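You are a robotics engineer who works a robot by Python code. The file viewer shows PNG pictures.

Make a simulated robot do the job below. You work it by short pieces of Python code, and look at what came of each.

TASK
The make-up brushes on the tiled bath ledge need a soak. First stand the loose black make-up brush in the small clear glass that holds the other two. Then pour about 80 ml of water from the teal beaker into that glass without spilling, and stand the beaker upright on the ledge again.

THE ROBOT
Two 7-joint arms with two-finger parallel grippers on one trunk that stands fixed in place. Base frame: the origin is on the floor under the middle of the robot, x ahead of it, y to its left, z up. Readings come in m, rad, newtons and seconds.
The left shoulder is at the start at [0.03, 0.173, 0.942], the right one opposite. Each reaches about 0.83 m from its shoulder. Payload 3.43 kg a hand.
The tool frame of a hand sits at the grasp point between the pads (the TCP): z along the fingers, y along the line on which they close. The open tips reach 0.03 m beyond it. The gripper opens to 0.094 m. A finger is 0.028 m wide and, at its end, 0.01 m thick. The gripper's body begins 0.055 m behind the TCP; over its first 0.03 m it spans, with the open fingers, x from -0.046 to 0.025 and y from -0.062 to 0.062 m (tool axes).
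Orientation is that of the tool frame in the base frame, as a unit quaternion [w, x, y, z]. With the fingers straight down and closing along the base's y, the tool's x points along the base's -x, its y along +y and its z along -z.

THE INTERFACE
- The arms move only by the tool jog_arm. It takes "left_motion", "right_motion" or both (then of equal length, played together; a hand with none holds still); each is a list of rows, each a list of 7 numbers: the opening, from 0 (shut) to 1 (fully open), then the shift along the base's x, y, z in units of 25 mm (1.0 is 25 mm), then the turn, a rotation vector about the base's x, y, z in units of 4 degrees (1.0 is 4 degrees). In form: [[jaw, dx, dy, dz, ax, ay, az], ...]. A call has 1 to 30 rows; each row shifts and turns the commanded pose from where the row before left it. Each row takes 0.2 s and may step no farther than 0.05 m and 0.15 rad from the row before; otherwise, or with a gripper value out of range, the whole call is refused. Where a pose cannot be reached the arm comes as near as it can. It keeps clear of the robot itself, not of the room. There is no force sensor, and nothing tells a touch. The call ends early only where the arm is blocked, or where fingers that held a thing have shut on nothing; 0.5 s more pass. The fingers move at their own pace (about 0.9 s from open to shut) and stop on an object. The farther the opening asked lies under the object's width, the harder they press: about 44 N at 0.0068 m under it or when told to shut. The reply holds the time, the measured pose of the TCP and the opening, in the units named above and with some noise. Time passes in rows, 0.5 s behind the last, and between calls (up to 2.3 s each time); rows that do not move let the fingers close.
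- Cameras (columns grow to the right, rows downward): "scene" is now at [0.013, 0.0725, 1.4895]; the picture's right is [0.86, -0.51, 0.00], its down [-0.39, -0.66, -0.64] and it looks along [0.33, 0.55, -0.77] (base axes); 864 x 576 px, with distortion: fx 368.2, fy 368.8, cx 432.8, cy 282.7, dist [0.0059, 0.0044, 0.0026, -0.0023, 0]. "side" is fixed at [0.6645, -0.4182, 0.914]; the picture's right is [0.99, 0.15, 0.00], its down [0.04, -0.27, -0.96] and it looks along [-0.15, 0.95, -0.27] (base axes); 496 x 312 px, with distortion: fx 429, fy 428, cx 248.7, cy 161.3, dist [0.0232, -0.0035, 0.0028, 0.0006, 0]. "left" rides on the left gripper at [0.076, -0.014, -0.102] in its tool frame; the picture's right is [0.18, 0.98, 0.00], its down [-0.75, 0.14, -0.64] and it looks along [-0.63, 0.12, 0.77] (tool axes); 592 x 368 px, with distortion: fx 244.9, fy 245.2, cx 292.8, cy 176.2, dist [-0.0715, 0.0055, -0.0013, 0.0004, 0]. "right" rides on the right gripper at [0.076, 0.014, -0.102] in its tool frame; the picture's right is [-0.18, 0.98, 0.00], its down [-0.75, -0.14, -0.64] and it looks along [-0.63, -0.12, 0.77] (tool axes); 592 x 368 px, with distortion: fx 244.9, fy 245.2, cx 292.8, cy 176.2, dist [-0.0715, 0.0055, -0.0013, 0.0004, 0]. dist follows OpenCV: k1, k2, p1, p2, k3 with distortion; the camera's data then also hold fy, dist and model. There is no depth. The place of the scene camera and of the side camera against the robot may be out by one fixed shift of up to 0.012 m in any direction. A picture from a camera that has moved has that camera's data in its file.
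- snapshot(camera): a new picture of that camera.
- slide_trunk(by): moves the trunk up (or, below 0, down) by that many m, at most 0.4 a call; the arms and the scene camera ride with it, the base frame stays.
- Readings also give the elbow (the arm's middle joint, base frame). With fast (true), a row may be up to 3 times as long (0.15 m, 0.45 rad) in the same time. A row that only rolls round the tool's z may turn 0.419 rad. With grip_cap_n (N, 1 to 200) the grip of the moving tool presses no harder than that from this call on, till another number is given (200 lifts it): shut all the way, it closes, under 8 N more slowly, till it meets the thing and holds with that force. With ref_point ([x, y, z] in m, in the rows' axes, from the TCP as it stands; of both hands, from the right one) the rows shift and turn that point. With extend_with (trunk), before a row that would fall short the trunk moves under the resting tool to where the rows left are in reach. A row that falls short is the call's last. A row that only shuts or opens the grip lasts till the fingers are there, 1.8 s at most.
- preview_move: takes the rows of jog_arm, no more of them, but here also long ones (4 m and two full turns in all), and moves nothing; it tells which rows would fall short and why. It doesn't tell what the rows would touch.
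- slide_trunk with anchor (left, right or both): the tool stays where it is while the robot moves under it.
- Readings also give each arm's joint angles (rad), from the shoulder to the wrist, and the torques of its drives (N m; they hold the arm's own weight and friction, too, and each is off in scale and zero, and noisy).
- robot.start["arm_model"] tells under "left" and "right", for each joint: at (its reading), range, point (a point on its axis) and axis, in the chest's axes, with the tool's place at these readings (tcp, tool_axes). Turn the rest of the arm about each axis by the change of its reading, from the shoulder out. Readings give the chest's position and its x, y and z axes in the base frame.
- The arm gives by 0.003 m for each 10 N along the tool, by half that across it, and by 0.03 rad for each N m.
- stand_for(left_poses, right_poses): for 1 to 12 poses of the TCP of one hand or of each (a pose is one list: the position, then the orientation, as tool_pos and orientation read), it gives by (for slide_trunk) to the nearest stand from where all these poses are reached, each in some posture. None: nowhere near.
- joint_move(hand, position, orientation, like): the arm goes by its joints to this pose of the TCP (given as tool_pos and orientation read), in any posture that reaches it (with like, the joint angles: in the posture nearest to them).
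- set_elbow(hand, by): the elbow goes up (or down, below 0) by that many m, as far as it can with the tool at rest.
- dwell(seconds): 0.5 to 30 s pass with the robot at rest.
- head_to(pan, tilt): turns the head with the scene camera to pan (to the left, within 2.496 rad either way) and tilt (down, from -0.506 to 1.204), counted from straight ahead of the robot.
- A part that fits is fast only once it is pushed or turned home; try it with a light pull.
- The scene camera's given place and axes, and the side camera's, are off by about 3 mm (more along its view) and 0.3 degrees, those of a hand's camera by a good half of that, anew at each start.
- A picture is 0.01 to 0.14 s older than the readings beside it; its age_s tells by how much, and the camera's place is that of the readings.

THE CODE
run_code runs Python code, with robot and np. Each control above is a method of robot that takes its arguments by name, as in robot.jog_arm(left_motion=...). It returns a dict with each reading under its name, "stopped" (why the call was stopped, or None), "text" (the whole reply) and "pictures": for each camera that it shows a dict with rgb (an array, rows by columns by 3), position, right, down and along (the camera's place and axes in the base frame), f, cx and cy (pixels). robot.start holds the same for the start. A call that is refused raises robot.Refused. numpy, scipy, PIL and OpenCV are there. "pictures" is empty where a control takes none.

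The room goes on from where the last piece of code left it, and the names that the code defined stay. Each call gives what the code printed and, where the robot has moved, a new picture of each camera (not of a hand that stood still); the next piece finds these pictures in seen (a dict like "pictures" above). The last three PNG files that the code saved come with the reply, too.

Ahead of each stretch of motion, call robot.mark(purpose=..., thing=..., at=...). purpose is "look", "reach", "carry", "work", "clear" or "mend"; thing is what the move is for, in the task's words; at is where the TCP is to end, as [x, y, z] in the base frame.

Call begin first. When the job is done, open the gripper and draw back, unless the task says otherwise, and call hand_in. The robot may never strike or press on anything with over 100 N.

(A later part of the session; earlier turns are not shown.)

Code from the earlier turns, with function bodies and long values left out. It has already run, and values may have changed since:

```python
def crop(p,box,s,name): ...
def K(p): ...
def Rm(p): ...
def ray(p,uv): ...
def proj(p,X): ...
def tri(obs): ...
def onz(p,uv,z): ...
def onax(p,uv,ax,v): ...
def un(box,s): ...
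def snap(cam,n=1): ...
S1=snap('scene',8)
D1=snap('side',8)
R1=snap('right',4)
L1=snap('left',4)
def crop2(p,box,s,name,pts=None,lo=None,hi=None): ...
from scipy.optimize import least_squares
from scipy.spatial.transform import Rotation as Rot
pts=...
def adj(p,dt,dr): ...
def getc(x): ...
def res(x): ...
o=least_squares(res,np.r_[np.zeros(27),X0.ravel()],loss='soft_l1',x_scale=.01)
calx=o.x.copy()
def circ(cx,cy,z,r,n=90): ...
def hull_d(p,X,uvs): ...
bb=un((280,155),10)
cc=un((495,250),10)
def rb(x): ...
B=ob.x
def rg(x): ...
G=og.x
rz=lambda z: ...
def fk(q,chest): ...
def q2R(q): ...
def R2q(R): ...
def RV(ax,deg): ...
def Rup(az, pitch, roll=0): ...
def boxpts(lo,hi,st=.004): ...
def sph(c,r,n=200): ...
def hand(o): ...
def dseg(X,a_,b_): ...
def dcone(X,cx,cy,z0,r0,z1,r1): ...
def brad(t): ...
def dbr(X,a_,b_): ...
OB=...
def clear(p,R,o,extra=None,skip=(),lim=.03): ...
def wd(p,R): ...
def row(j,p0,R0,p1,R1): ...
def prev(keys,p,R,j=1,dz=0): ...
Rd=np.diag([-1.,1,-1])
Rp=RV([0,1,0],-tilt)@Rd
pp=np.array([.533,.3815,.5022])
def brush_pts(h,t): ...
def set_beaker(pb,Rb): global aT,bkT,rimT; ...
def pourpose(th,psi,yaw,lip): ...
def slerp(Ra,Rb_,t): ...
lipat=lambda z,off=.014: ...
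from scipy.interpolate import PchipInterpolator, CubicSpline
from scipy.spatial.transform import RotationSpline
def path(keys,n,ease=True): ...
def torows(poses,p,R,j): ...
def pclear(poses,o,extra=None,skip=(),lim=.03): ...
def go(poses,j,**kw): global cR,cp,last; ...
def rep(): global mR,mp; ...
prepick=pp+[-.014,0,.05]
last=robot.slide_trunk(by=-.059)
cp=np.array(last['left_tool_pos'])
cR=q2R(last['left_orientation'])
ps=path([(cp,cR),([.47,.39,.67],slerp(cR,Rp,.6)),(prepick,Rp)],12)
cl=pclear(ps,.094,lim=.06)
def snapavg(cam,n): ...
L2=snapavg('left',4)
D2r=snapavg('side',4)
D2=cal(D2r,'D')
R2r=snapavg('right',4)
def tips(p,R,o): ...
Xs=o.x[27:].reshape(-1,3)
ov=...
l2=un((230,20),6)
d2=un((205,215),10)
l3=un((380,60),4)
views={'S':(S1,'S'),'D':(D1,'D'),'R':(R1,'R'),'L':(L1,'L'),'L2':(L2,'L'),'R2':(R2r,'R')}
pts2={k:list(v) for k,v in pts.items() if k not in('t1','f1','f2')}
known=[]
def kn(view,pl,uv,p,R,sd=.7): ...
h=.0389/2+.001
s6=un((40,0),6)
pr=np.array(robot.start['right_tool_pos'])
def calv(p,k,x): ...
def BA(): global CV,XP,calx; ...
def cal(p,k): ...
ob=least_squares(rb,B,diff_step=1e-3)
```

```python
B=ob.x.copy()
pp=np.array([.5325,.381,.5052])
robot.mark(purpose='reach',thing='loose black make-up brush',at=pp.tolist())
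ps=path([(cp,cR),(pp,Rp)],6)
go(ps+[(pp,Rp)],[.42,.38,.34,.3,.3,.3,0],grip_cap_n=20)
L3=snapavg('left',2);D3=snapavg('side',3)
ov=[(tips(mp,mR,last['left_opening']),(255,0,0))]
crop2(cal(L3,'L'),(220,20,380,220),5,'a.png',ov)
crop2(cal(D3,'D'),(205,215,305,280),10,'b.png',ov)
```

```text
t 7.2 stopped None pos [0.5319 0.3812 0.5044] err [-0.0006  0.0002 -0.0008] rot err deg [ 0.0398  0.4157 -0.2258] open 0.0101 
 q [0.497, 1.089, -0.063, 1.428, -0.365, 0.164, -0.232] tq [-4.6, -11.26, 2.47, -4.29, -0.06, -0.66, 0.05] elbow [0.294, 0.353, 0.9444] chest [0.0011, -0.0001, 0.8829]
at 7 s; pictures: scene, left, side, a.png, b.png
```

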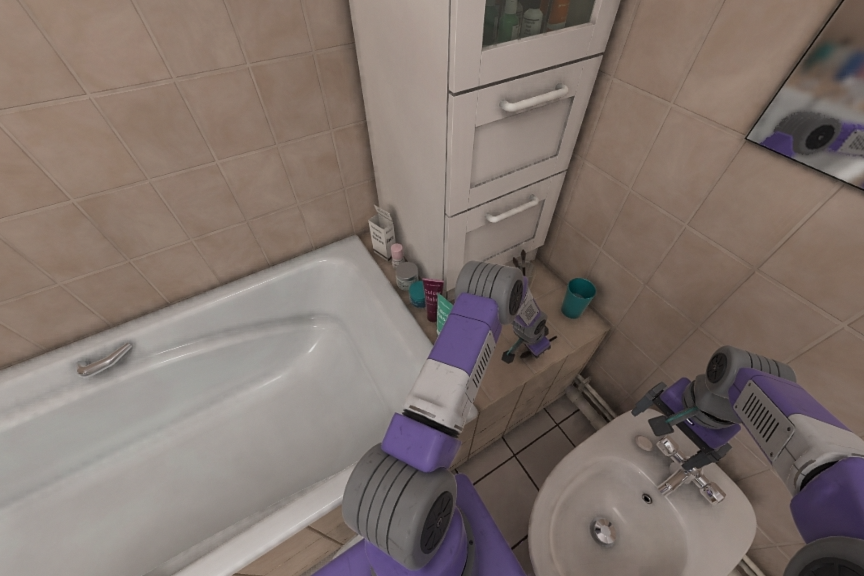

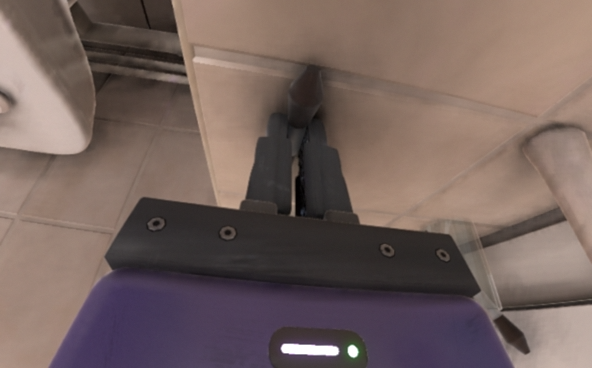

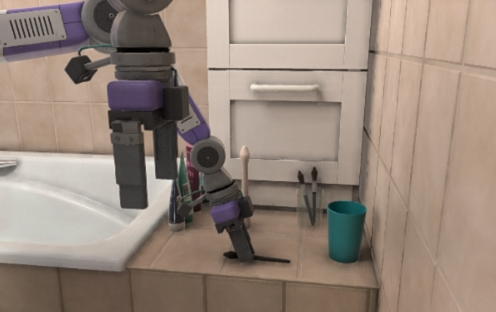

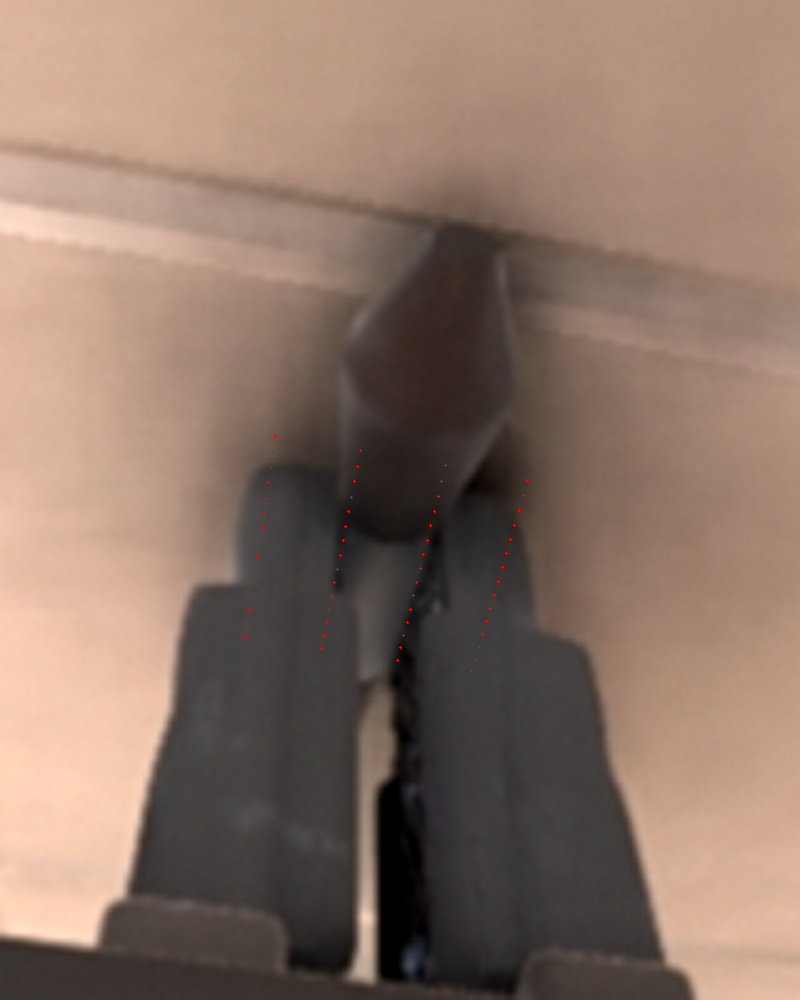

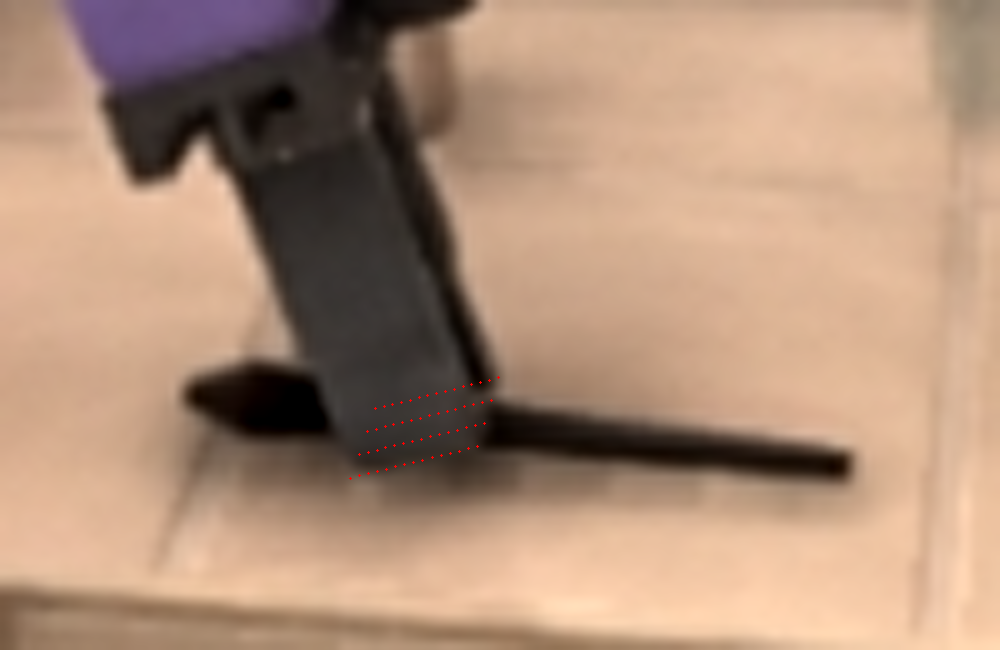

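```python
hT=mR.T@(np.array([.6309,.3812,.4748])-mp);tT=mR.T@(np.array([.4912,.3812,.4801])-mp);hT[1]=tT[1]=0;bp=brush_pts(hT,tT);print(hT,tT)
og=least_squares(rg,G,diff_step=1e-3);G=og.x;print(G)
ov=[(circ(G[0],G[1],B[2],G[2]),(0,0,255)),(circ(G[0],G[1],G[3],G[4]),(0,0,255)),(np.array(list(XP.values())),(255,255,0))]
L3=snapavg('left',6)
crop2(cal(L3,'L'),(400,200,550,368),6,'a.png',ov)
crop2(cal(L3,'L'),(400,200,550,368),6,'b.png')
```

```text
[-0.0834  0.      0.0611] [0.0465 0.     0.0093]
[0.6659 0.5875 0.0304 0.5618 0.0341]
at 7 s; pictures: a.png, b.png
```

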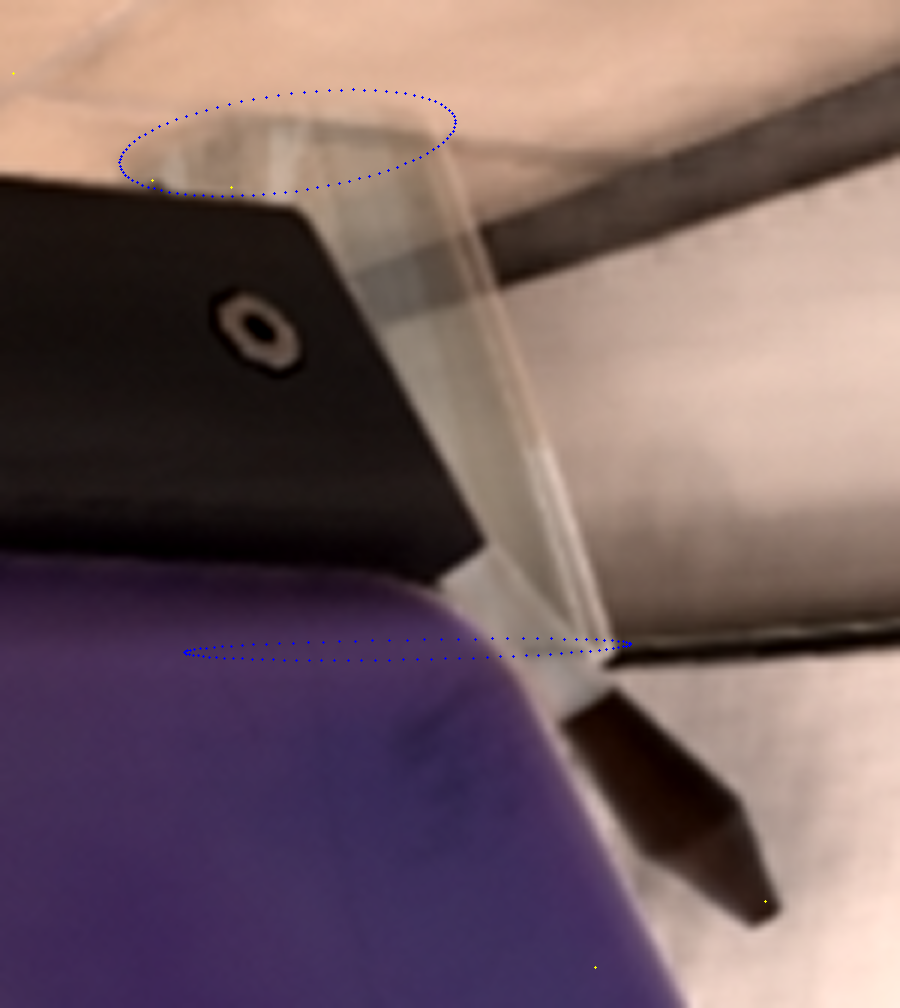

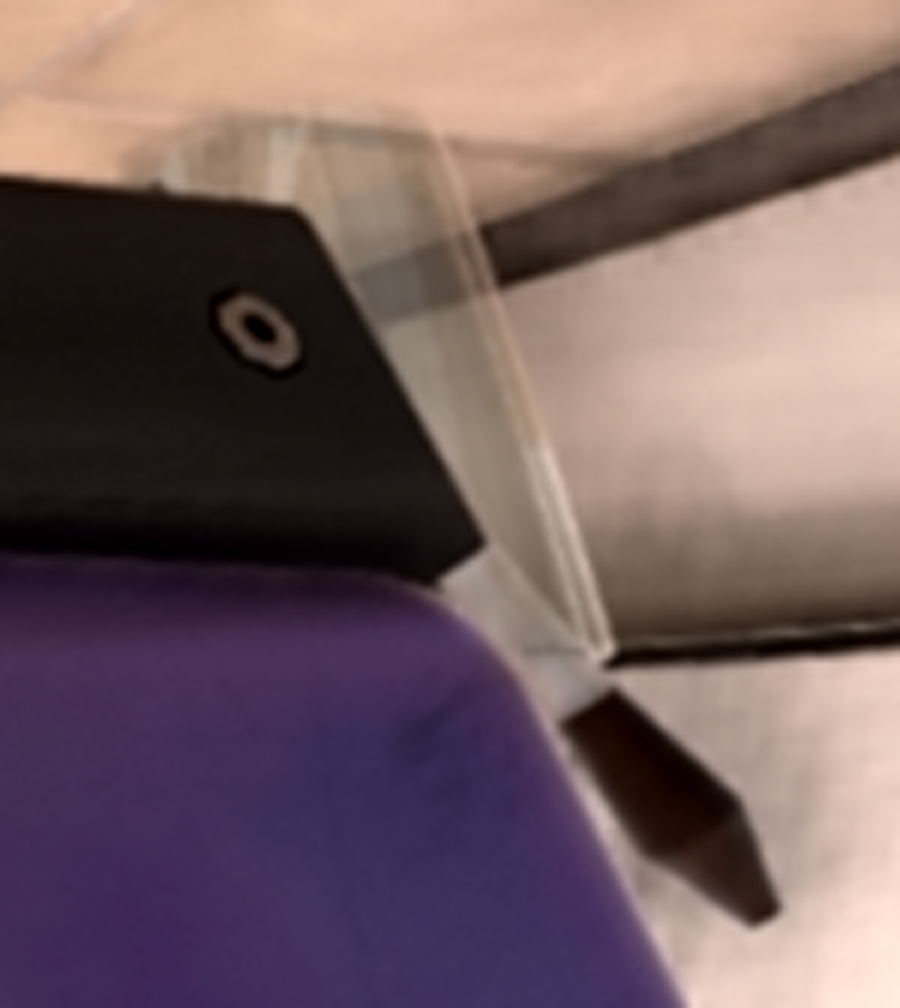

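```python
G=np.array([.6659,.5872,.029,.563,.033]);ZL=.4705
OB.update({'ledge':lambda X:np.where(X[:,1]>.31,X[:,2]-ZL,1),'wall':lambda X:.800-X[:,0],'cab':lambda X:np.where(X[:,0]>.39,.637-X[:,1],1),
'pink':lambda X:dseg(X,[.510,.544,.47],[.510,.545,.666])[0]-.013,
'glass':lambda X:dcone(X,G[0],G[1],ZL,G[2],G[3],G[4]),'beaker':lambda X:dcone(X,B[0],B[1],ZL,B[3],B[4],B[5]),
'b1':lambda X:dbr(X,XP['bend'],XP['b1']),'b2':lambda X:dbr(X,XP['b2e'],XP['b2'])})
Ri=Rup(62,27,-10);di=Ri@(tT-hT);di/=np.linalg.norm(di)
he=np.array([.6465,.582,.563])-(.563-.496)/di[2]*di;pi_=he-Ri@hT
print(he,di,pi_,clear(pi_,Ri,.022,bp))
pre_i=pi_+[0,0,.085]
keys=[(cp,cR),(cp+[0,0,.035],cR),([.56,.405,.63],slerp(Rp,Ri,.3)),([.612,.49,.682],slerp(Rp,Ri,.8)),(pre_i,Ri)]
ps=path(keys,26)
rows=np.array(torows(ps,cp,cR,0));print(np.linalg.norm(rows[:,1:4],axis=1).max(),np.linalg.norm(rows[:,4:],axis=1).max())
cl=pclear(ps[3:],.011,bp,lim=.05);print(cl)
pv=robot.preview_move(left_motion=rows.tolist())['text'];print(pv)
ok=pv.startswith('every') and np.linalg.norm(rows[:,4:],axis=1).max()<2.14 and all(v[0]>(.025 if 'pink' in k else .008) for k,v in cl.items())
if ok:
    robot.mark(purpose='carry',thing='loose black make-up brush',at=pi_.tolist())
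    go(ps,0)
```

```text
[0.6535 0.5717 0.496 ] [-0.1025  0.1507  0.9832] [0.6327 0.5634 0.5969] {'fing-glass': 0.0058, 'fing-b1': 0.0109, 'fing-b2': 0.0262, 'body-pink': 0.0271, 'held-ledge': 0.022, 'held-glass': 0.0043, 'held-b1': 0.0047, 'held-b2': 0.0232}
0.7474728295437316 1.8695076259980377
{'held-glass': (0.0149, 20), 'body-pink': (0.0376, 22), 'held-b1': (0.028, 22), 'fing-cab': (0.0373, 22), 'held-cab': (0.039, 22), 'held-b2': (0.0379, 22)}
every row is in reach
t 12.9 stopped None pos [0.6324 0.5641 0.6829] err [-0.0003  0.0007  0.001 ] rot err deg [-0.0654 -0.0676  0.3946] open 0.0101 
 q [0.113, 1.253, -0.782, 1.019, -1.431, 0.394, -0.784] tq [-6.01, -13.1, -4.09, -6.71, -0.23, 0.76, 0.06] elbow [0.3395, 0.2568, 0.9355] chest [0.0013, -0.0, 0.8829]
at 13 s; pictures: scene, left, side
```

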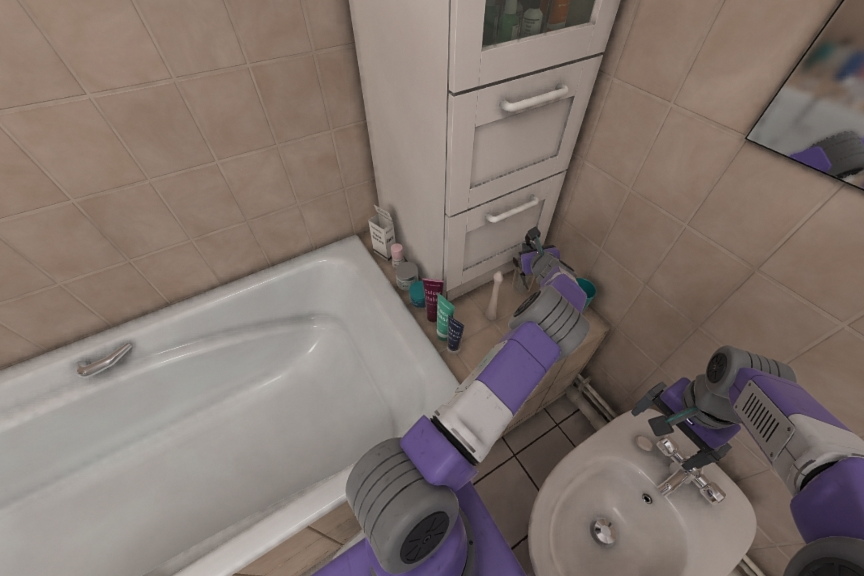

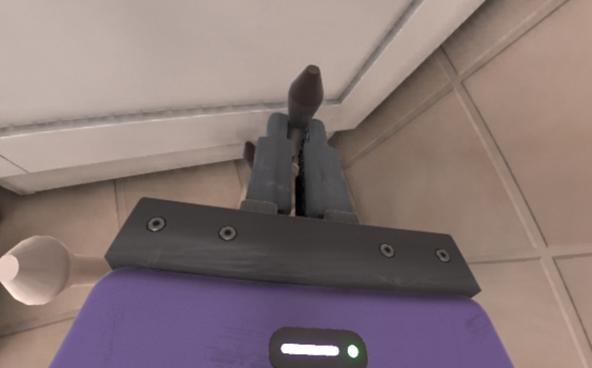

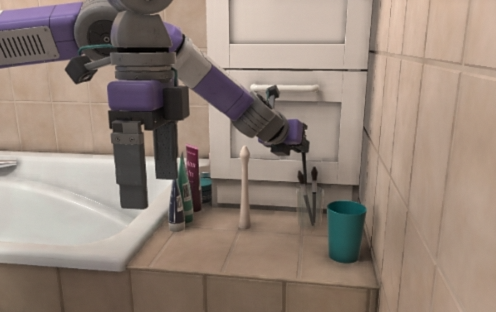

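```python
L4=snapavg('left',3);D4=snapavg('side',4);S4=snapavg('scene',3)
ov=[(circ(G[0],G[1],ZL,G[2]),(0,0,255)),(circ(G[0],G[1],G[3],G[4]),(0,0,255)),(np.array(list(XP.values())),(255,255,0)),(np.array([mR@hT+mp,mR@tT+mp]),(255,0,0))]
crop2(cal(D4,'D'),(235,100,355,240),7,'a.png',ov)
crop2(cal(L4,'L'),(0,40,400,320),3,'b.png',ov)
crop2(cal(S4,'S'),(480,215,610,335),7,'c.png',ov)
ps=path([(cp,cR),(pi_,Ri)],9);print(pclear(ps,.011,bp))
```

```text
{'held-glass': (0.0043, 8), 'held-b1': (0.0047, 8), 'fing-b1': (0.0108, 8), 'body-pink': (0.0271, 8), 'held-b2': (0.0232, 8), 'fing-glass': (0.0059, 8), 'fing-b2': (0.0262, 8), 'held-ledge': (0.022, 8)}
at 13 s; pictures: a.png, b.png, c.png
```

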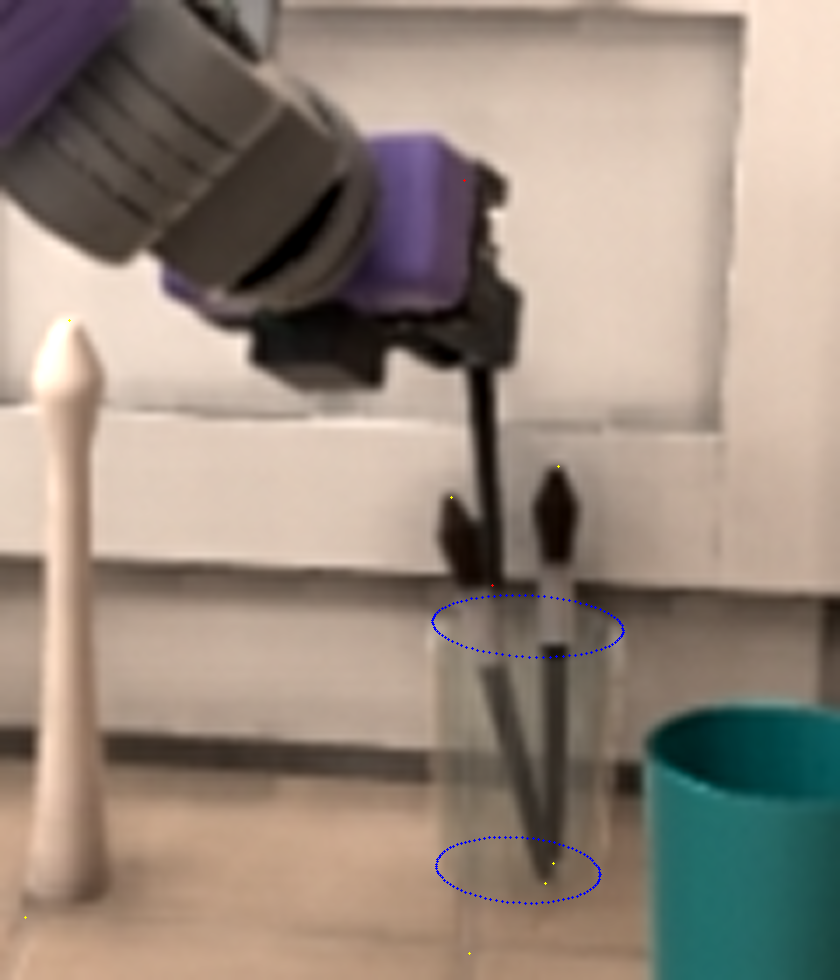

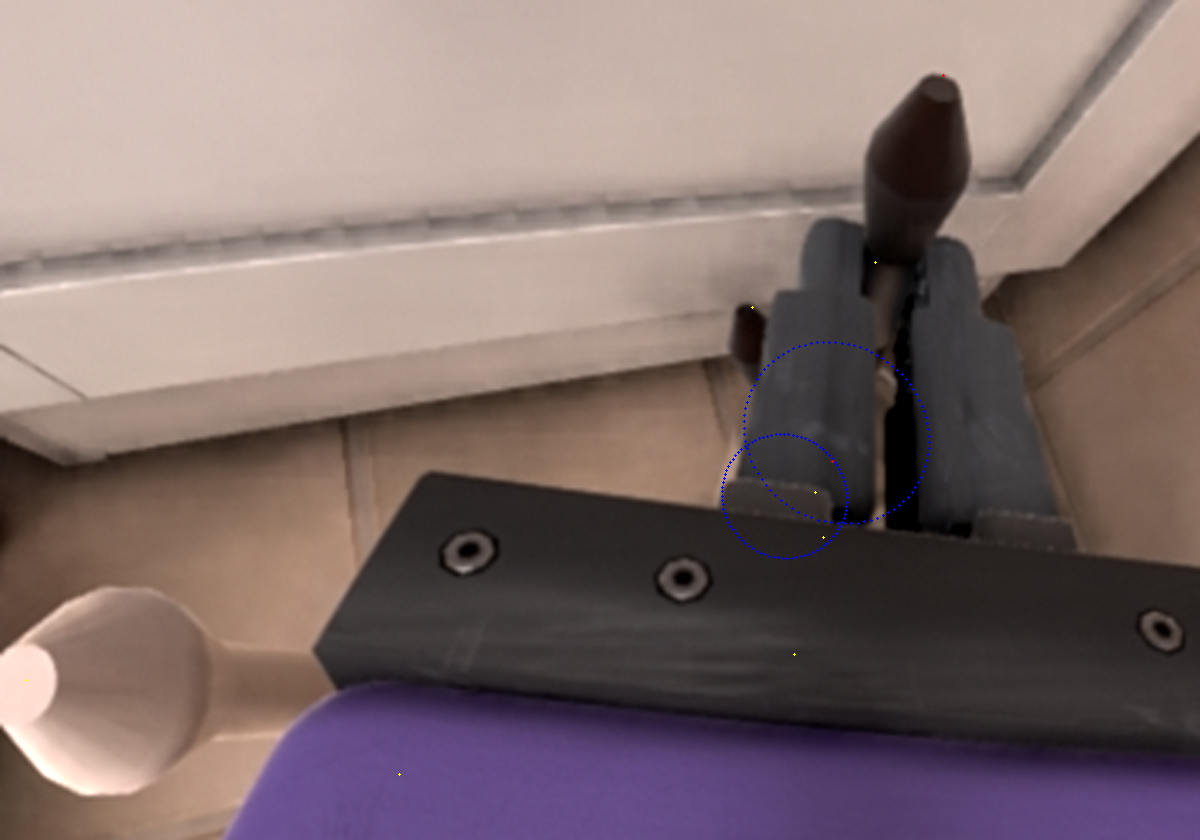

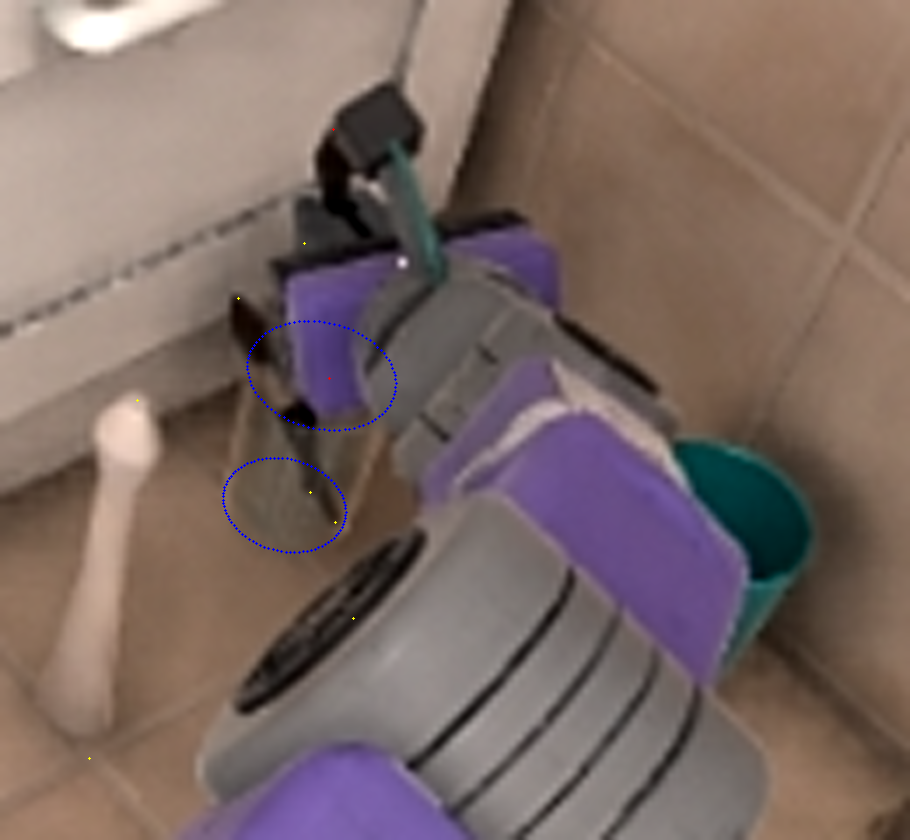

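```python
pi2=pi_+[.0008,0,-.0015]
robot.mark(purpose='carry',thing='loose black make-up brush',at=pi2.tolist())
go(path([(cp,cR),(pi2,Ri)],9),0)
L5=snapavg('left',2);D5=snapavg('side',4)
ov=[(circ(G[0],G[1],ZL,G[2]),(0,0,255)),(circ(G[0],G[1],G[3],G[4]),(0,0,255)),(np.array(list(XP.values())),(255,255,0)),(np.array([mR@hT+mp,mR@tT+mp]),(255,0,0))]
crop2(cal(D5,'D'),(235,120,355,240),8,'a.png',ov)
crop2(cal(L5,'L'),(200,20,420,240),4,'b.png',ov)
```

```text
t 15.0 stopped None pos [0.6334 0.5637 0.596 ] err [-0.0001  0.0003  0.0006] rot err deg [-0.0654 -0.0676  0.3946] open 0.0101 
 q [0.229, 1.47, -0.768, 0.801, -1.417, 0.429, -0.731] tq [-6.77, -13.44, -4.37, -6.2, -0.38, 0.63, 0.13] elbow [0.3379, 0.2662, 0.8567] chest [0.0014, 0.0001, 0.8829]
at 15 s; pictures: scene, left, side, a.png, b.png
```

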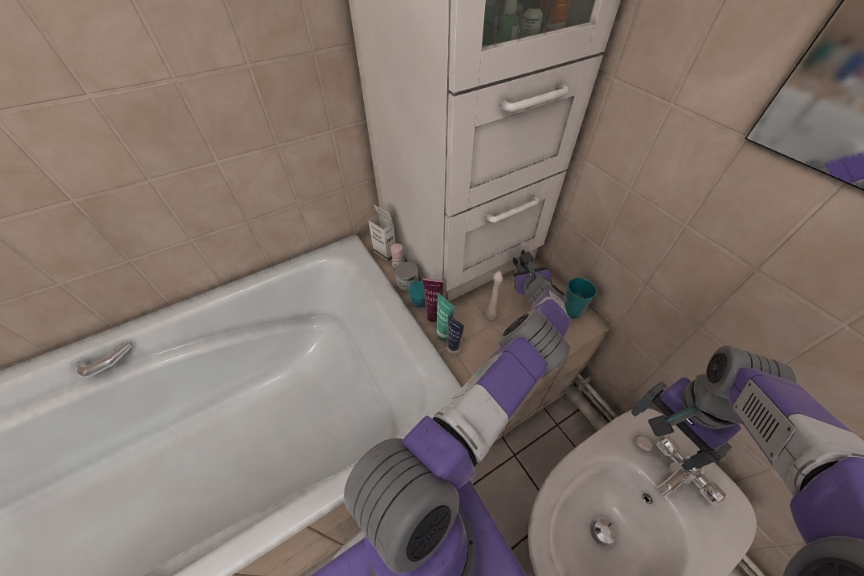

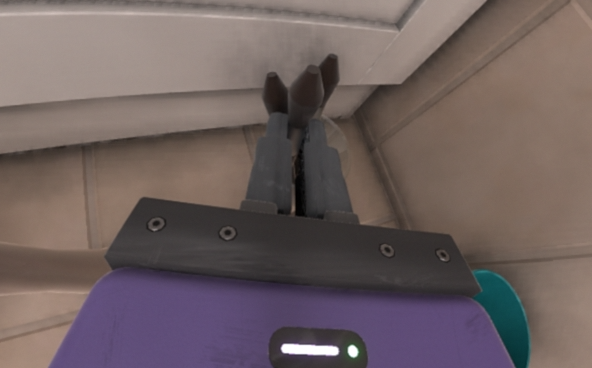

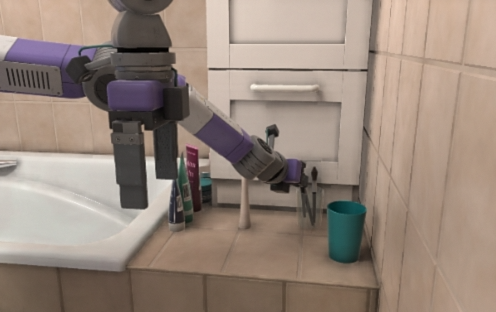

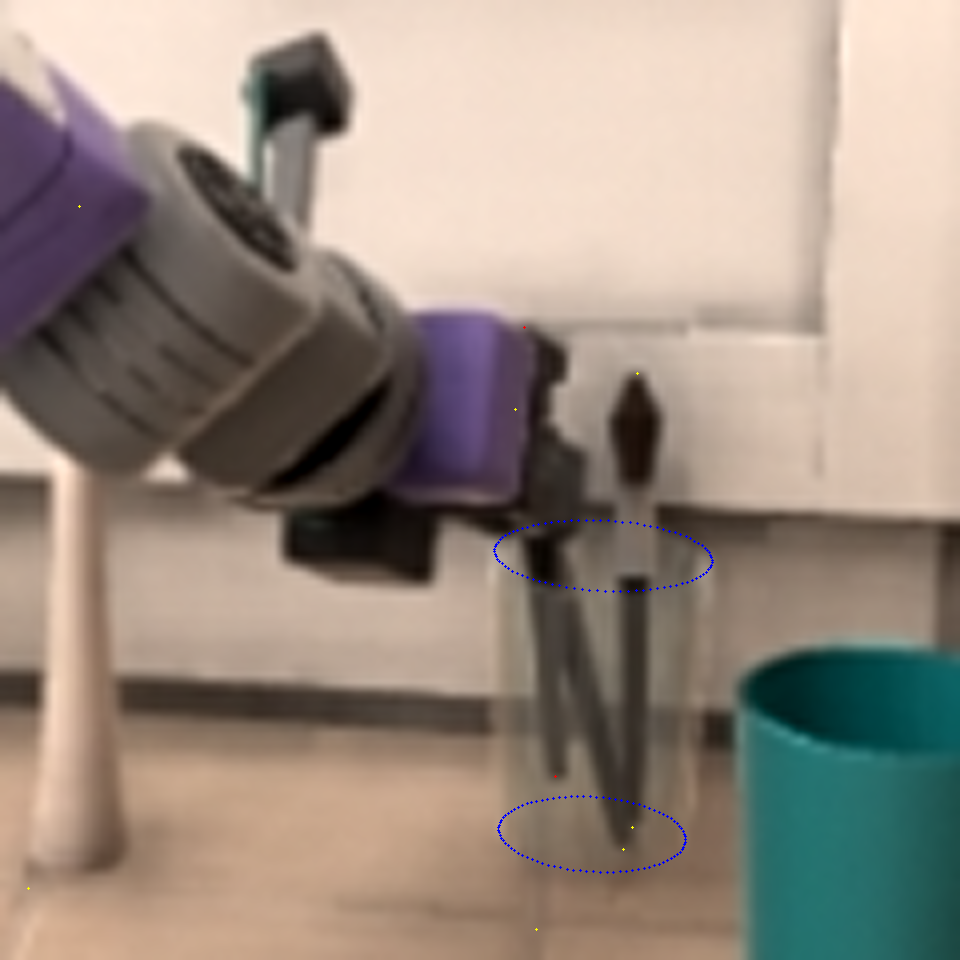

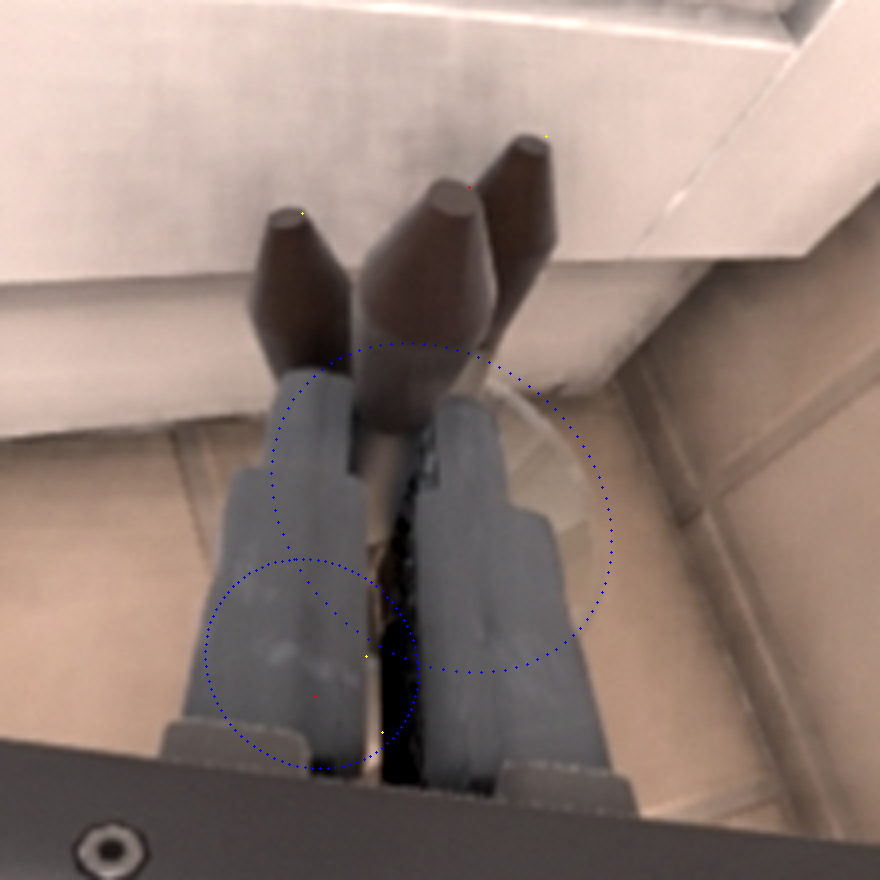

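```python
robot.mark(purpose='clear',thing='loose black make-up brush',at=(cp-.05*cR[:,2]).tolist())
go([(cp,cR)],.3)
L6=snapavg('left',3);D6=snapavg('side',3)
ov=[(circ(G[0],G[1],ZL,G[2]),(0,0,255)),(circ(G[0],G[1],G[3],G[4]),(0,0,255)),(np.array(list(XP.values())),(255,255,0))]
crop2(cal(D6,'D'),(235,120,355,240),8,'a.png',ov)
crop2(cal(L6,'L'),(200,20,420,240),4,'b.png',ov)
```

```text
t 15.7 stopped None pos [0.634  0.5631 0.5955] err [ 0.0005 -0.0003  0.0001] rot err deg [-0.0929 -0.1477  0.5311] open 0.0281 
 q [0.232, 1.47, -0.763, 0.794, -1.412, 0.431, -0.74] tq [-6.4, -13.33, -4.06, -5.92, -0.34, 0.67, 0.07] elbow [0.3379, 0.2662, 0.8567] chest [0.0013, -0.0, 0.8829]
at 16 s; pictures: scene, left, side, a.png, b.png
```

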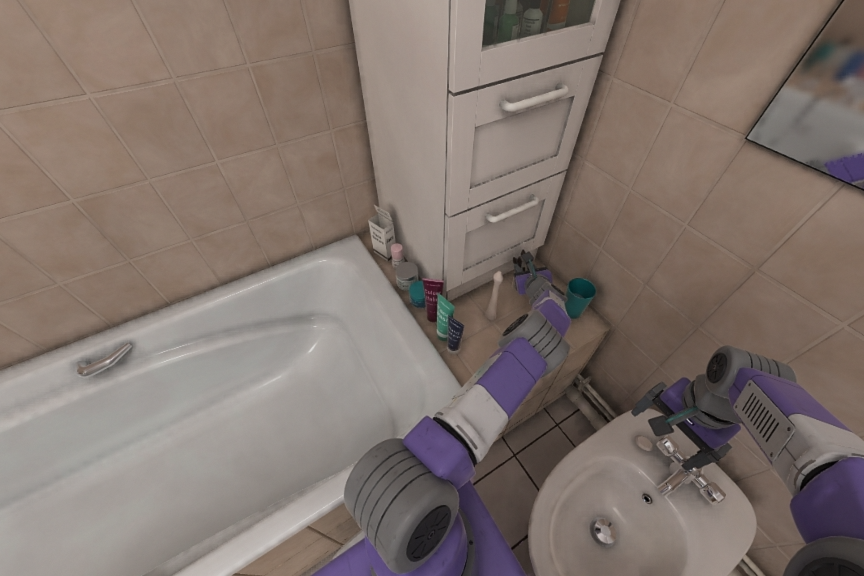

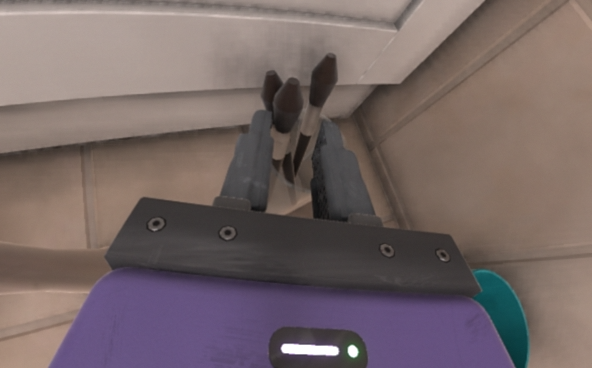

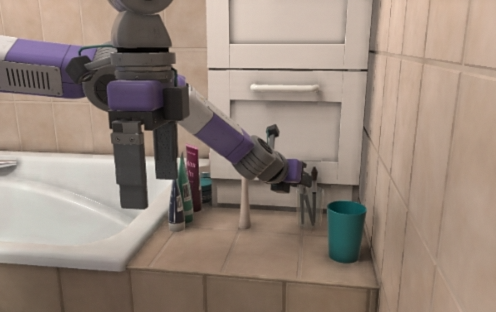

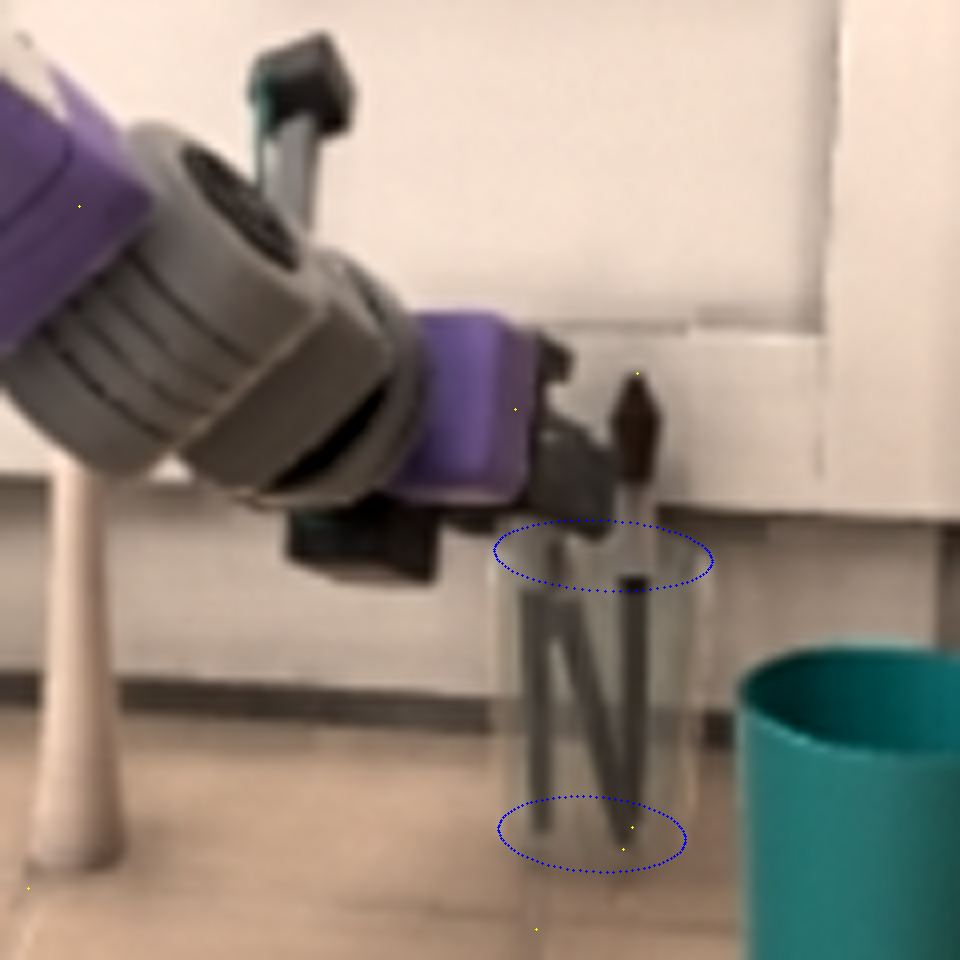

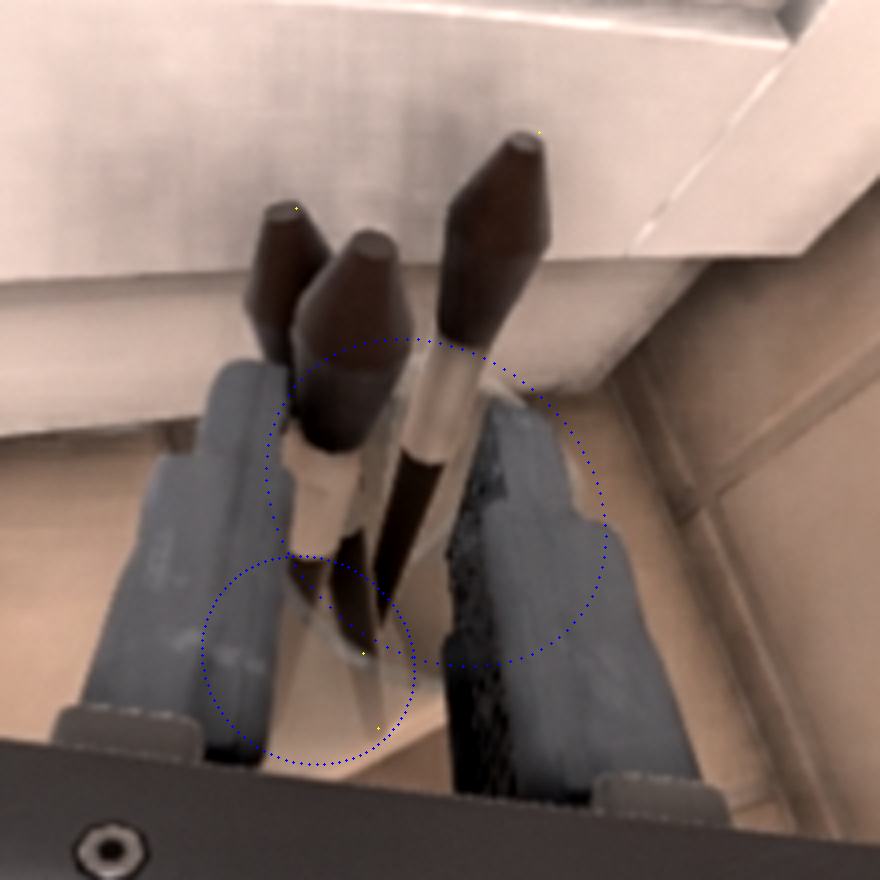

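```python
Rb=Rup(22,20);pb=np.array([B[0],B[1],.5405])-.012*Rb[:,2];set_beaker(pb,Rb);print(pb,wd(pb,Rb))
preb=pb-.07*Rb[:,2]
keys=[(cp,cR),(cp-.035*cR[:,2],cR),([.625,.45,.60],slerp(cR,Rb,.55)),(preb,Rb)]
ps=path(keys,16)
js=np.interp(np.arange(16),[0,5,12],[.3,.3,1])
rows=np.array(torows(ps,cp,cR,js));print(np.linalg.norm(rows[:,1:4],axis=1).max(),np.linalg.norm(rows[:,4:],axis=1).max())
cl1=pclear(ps[:6],.03,lim=.04);cl2=pclear(ps[6:],.094,lim=.04);print(cl1,cl2)
psi=133;yaw=psi-22-90+22
more=[(pb,Rb),(pb+[-.005,0,.04],Rb),pourpose(30,psi,yaw*.5,lipat(.62,.06)+[0,-.03,0]),pourpose(60,psi,yaw,lipat(.594)),pourpose(70,psi,yaw,lipat(.588)),pourpose(85,psi,yaw,lipat(.58))]
pv=robot.preview_move(left_motion=torows(ps+more,cp,cR,1))['text'];print(pv)
if pv.startswith('every') and min(v[0] for v in cl2.values())>.012:
    robot.mark(purpose='reach',thing='teal beaker',at=pb.tolist())
    go(ps,js)
```

```text
[0.7311 0.4256 0.5446] 0.6131
0.6467784999735681 1.2538392730887504
{'fing-cab': (0.0372, 0), 'fing-glass': (0.0082, 0), 'fing-b1': (0.0153, 0), 'fing-b2': (0.0304, 0), 'body-pink': (0.0263, 1)} {'fing-beaker': (0.018, 6)}
every row is in reach
t 19.1 stopped None pos [0.6508 0.4154 0.5803] err [-0.0194  0.0144  0.0118] rot err deg [-1.4418 -0.2836  6.3634] open 0.0937 
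 q [-0.12, 1.58, -1.038, 1.349, -2.866, 0.677, 0.665] tq [-6.47, -12.01, -7.35, -3.29, 0.39, 0.89, 0.03] elbow [0.3572, 0.1576, 0.8688] chest [0.0014, -0.0001, 0.8826]
at 19 s; pictures: scene, left, side
```

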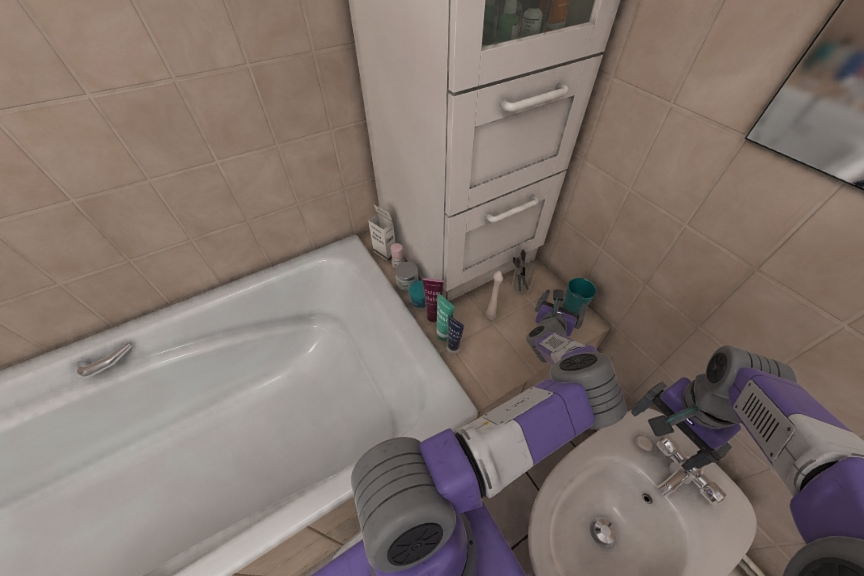

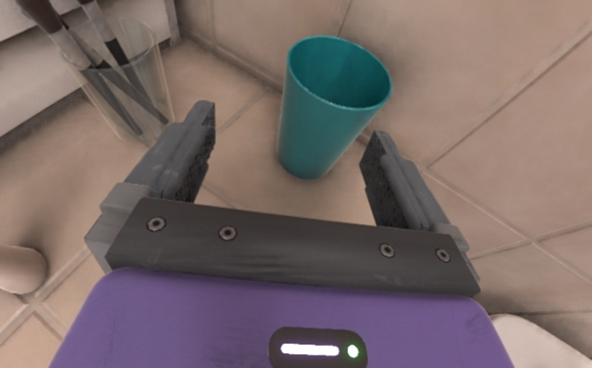

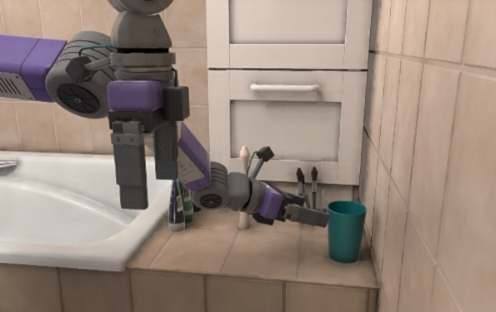

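```python
print(last['text'])
print([ (i,np.round(np.linalg.norm(p-mp),4),np.round(np.degrees(Rot.from_matrix(R@mR.T).magnitude()),2)) for i,(p,R) in enumerate(ps)][9:])
L7=snapavg('left',6);D7=snapavg('side',8);S7=snapavg('scene',8);R7=snapavg('right',4)
ov=[(circ(G[0],G[1],ZL,G[2]),(0,0,255)),(circ(G[0],G[1],G[3],G[4]),(0,0,255)),(np.array(list(XP.values())),(255,255,0)),(circ(B[0],B[1],B[2],B[3]),(255,0,0)),(circ(B[0],B[1],B[4],B[5]),(255,0,0))]
crop2(cal(L7,'L'),(0,0,200,170),6,'a.png',ov)
crop2(cal(L7,'L'),(250,20,420,190),6,'b.png',ov)
crop2(cal(S7,'S'),(500,240,610,330),10,'c.png',ov)
```

```text
time: 19.1
left_tool_pos: [0.6508, 0.4154, 0.5803]
left_orientation: [-0.13, 0.794, 0.208, 0.556]
left_opening: 0.0937
left_joint angles: [-0.12, 1.58, -1.038, 1.349, -2.866, 0.677, 0.665]
left_joint torques: [-6.47, -12.01, -7.35, -3.29, 0.39, 0.89, 0.03]
left_elbow: [0.3572, 0.1576, 0.8688]
left hand out of reach, approached as far as the arm can: row 14 (row 14: joint 5 at its end (1 is at the shoulder); short by 0.014 m and 0.052 rad)
right_tool_pos: [0.4796, 0.0462, 0.767]
right_orientation: [0.0, 0.0, 1.0, 0.0]
right_opening: 0.0941
right_joint angles: [-0.604, 0.859, -0.185, 1.471, -0.204, 0.993, 0.599]
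right_joint torques: [-5.15, -14.72, 1.41, -5.74, 0.13, 0.01, 0.1]
right_elbow: [0.2527, -0.1007, 1.1061]
left joints allow a turn about the tool's z of: [3.665, -2.793]
trunk travel left (down, up): [0.0, 0.41]
chest position: [0.0014, -0.0001, 0.8826]
chest axes: [[1.0, 0.0, -0.0001], [0.0, 1.0, 0.0001], [0.0001, -0.0001, 1.0]]
head pan, tilt: [1.035, 0.88]
[(9, np.float64(0.0413), np.float64(11.35)), (10, np.float64(0.0292), np.float64(7.24)), (11, np.float64(0.0155), np.float64(3.45)), (12, np.float64(0.0014), np.float64(0.36)), (13, np.float64(0.014), np.float64(3.51)), (14, np.float64(0.0231), np.float64(5.64)), (15, np.float64(0.0268), np.float64(6.53))]
at 19 s; pictures: a.png, b.png, c.png
```

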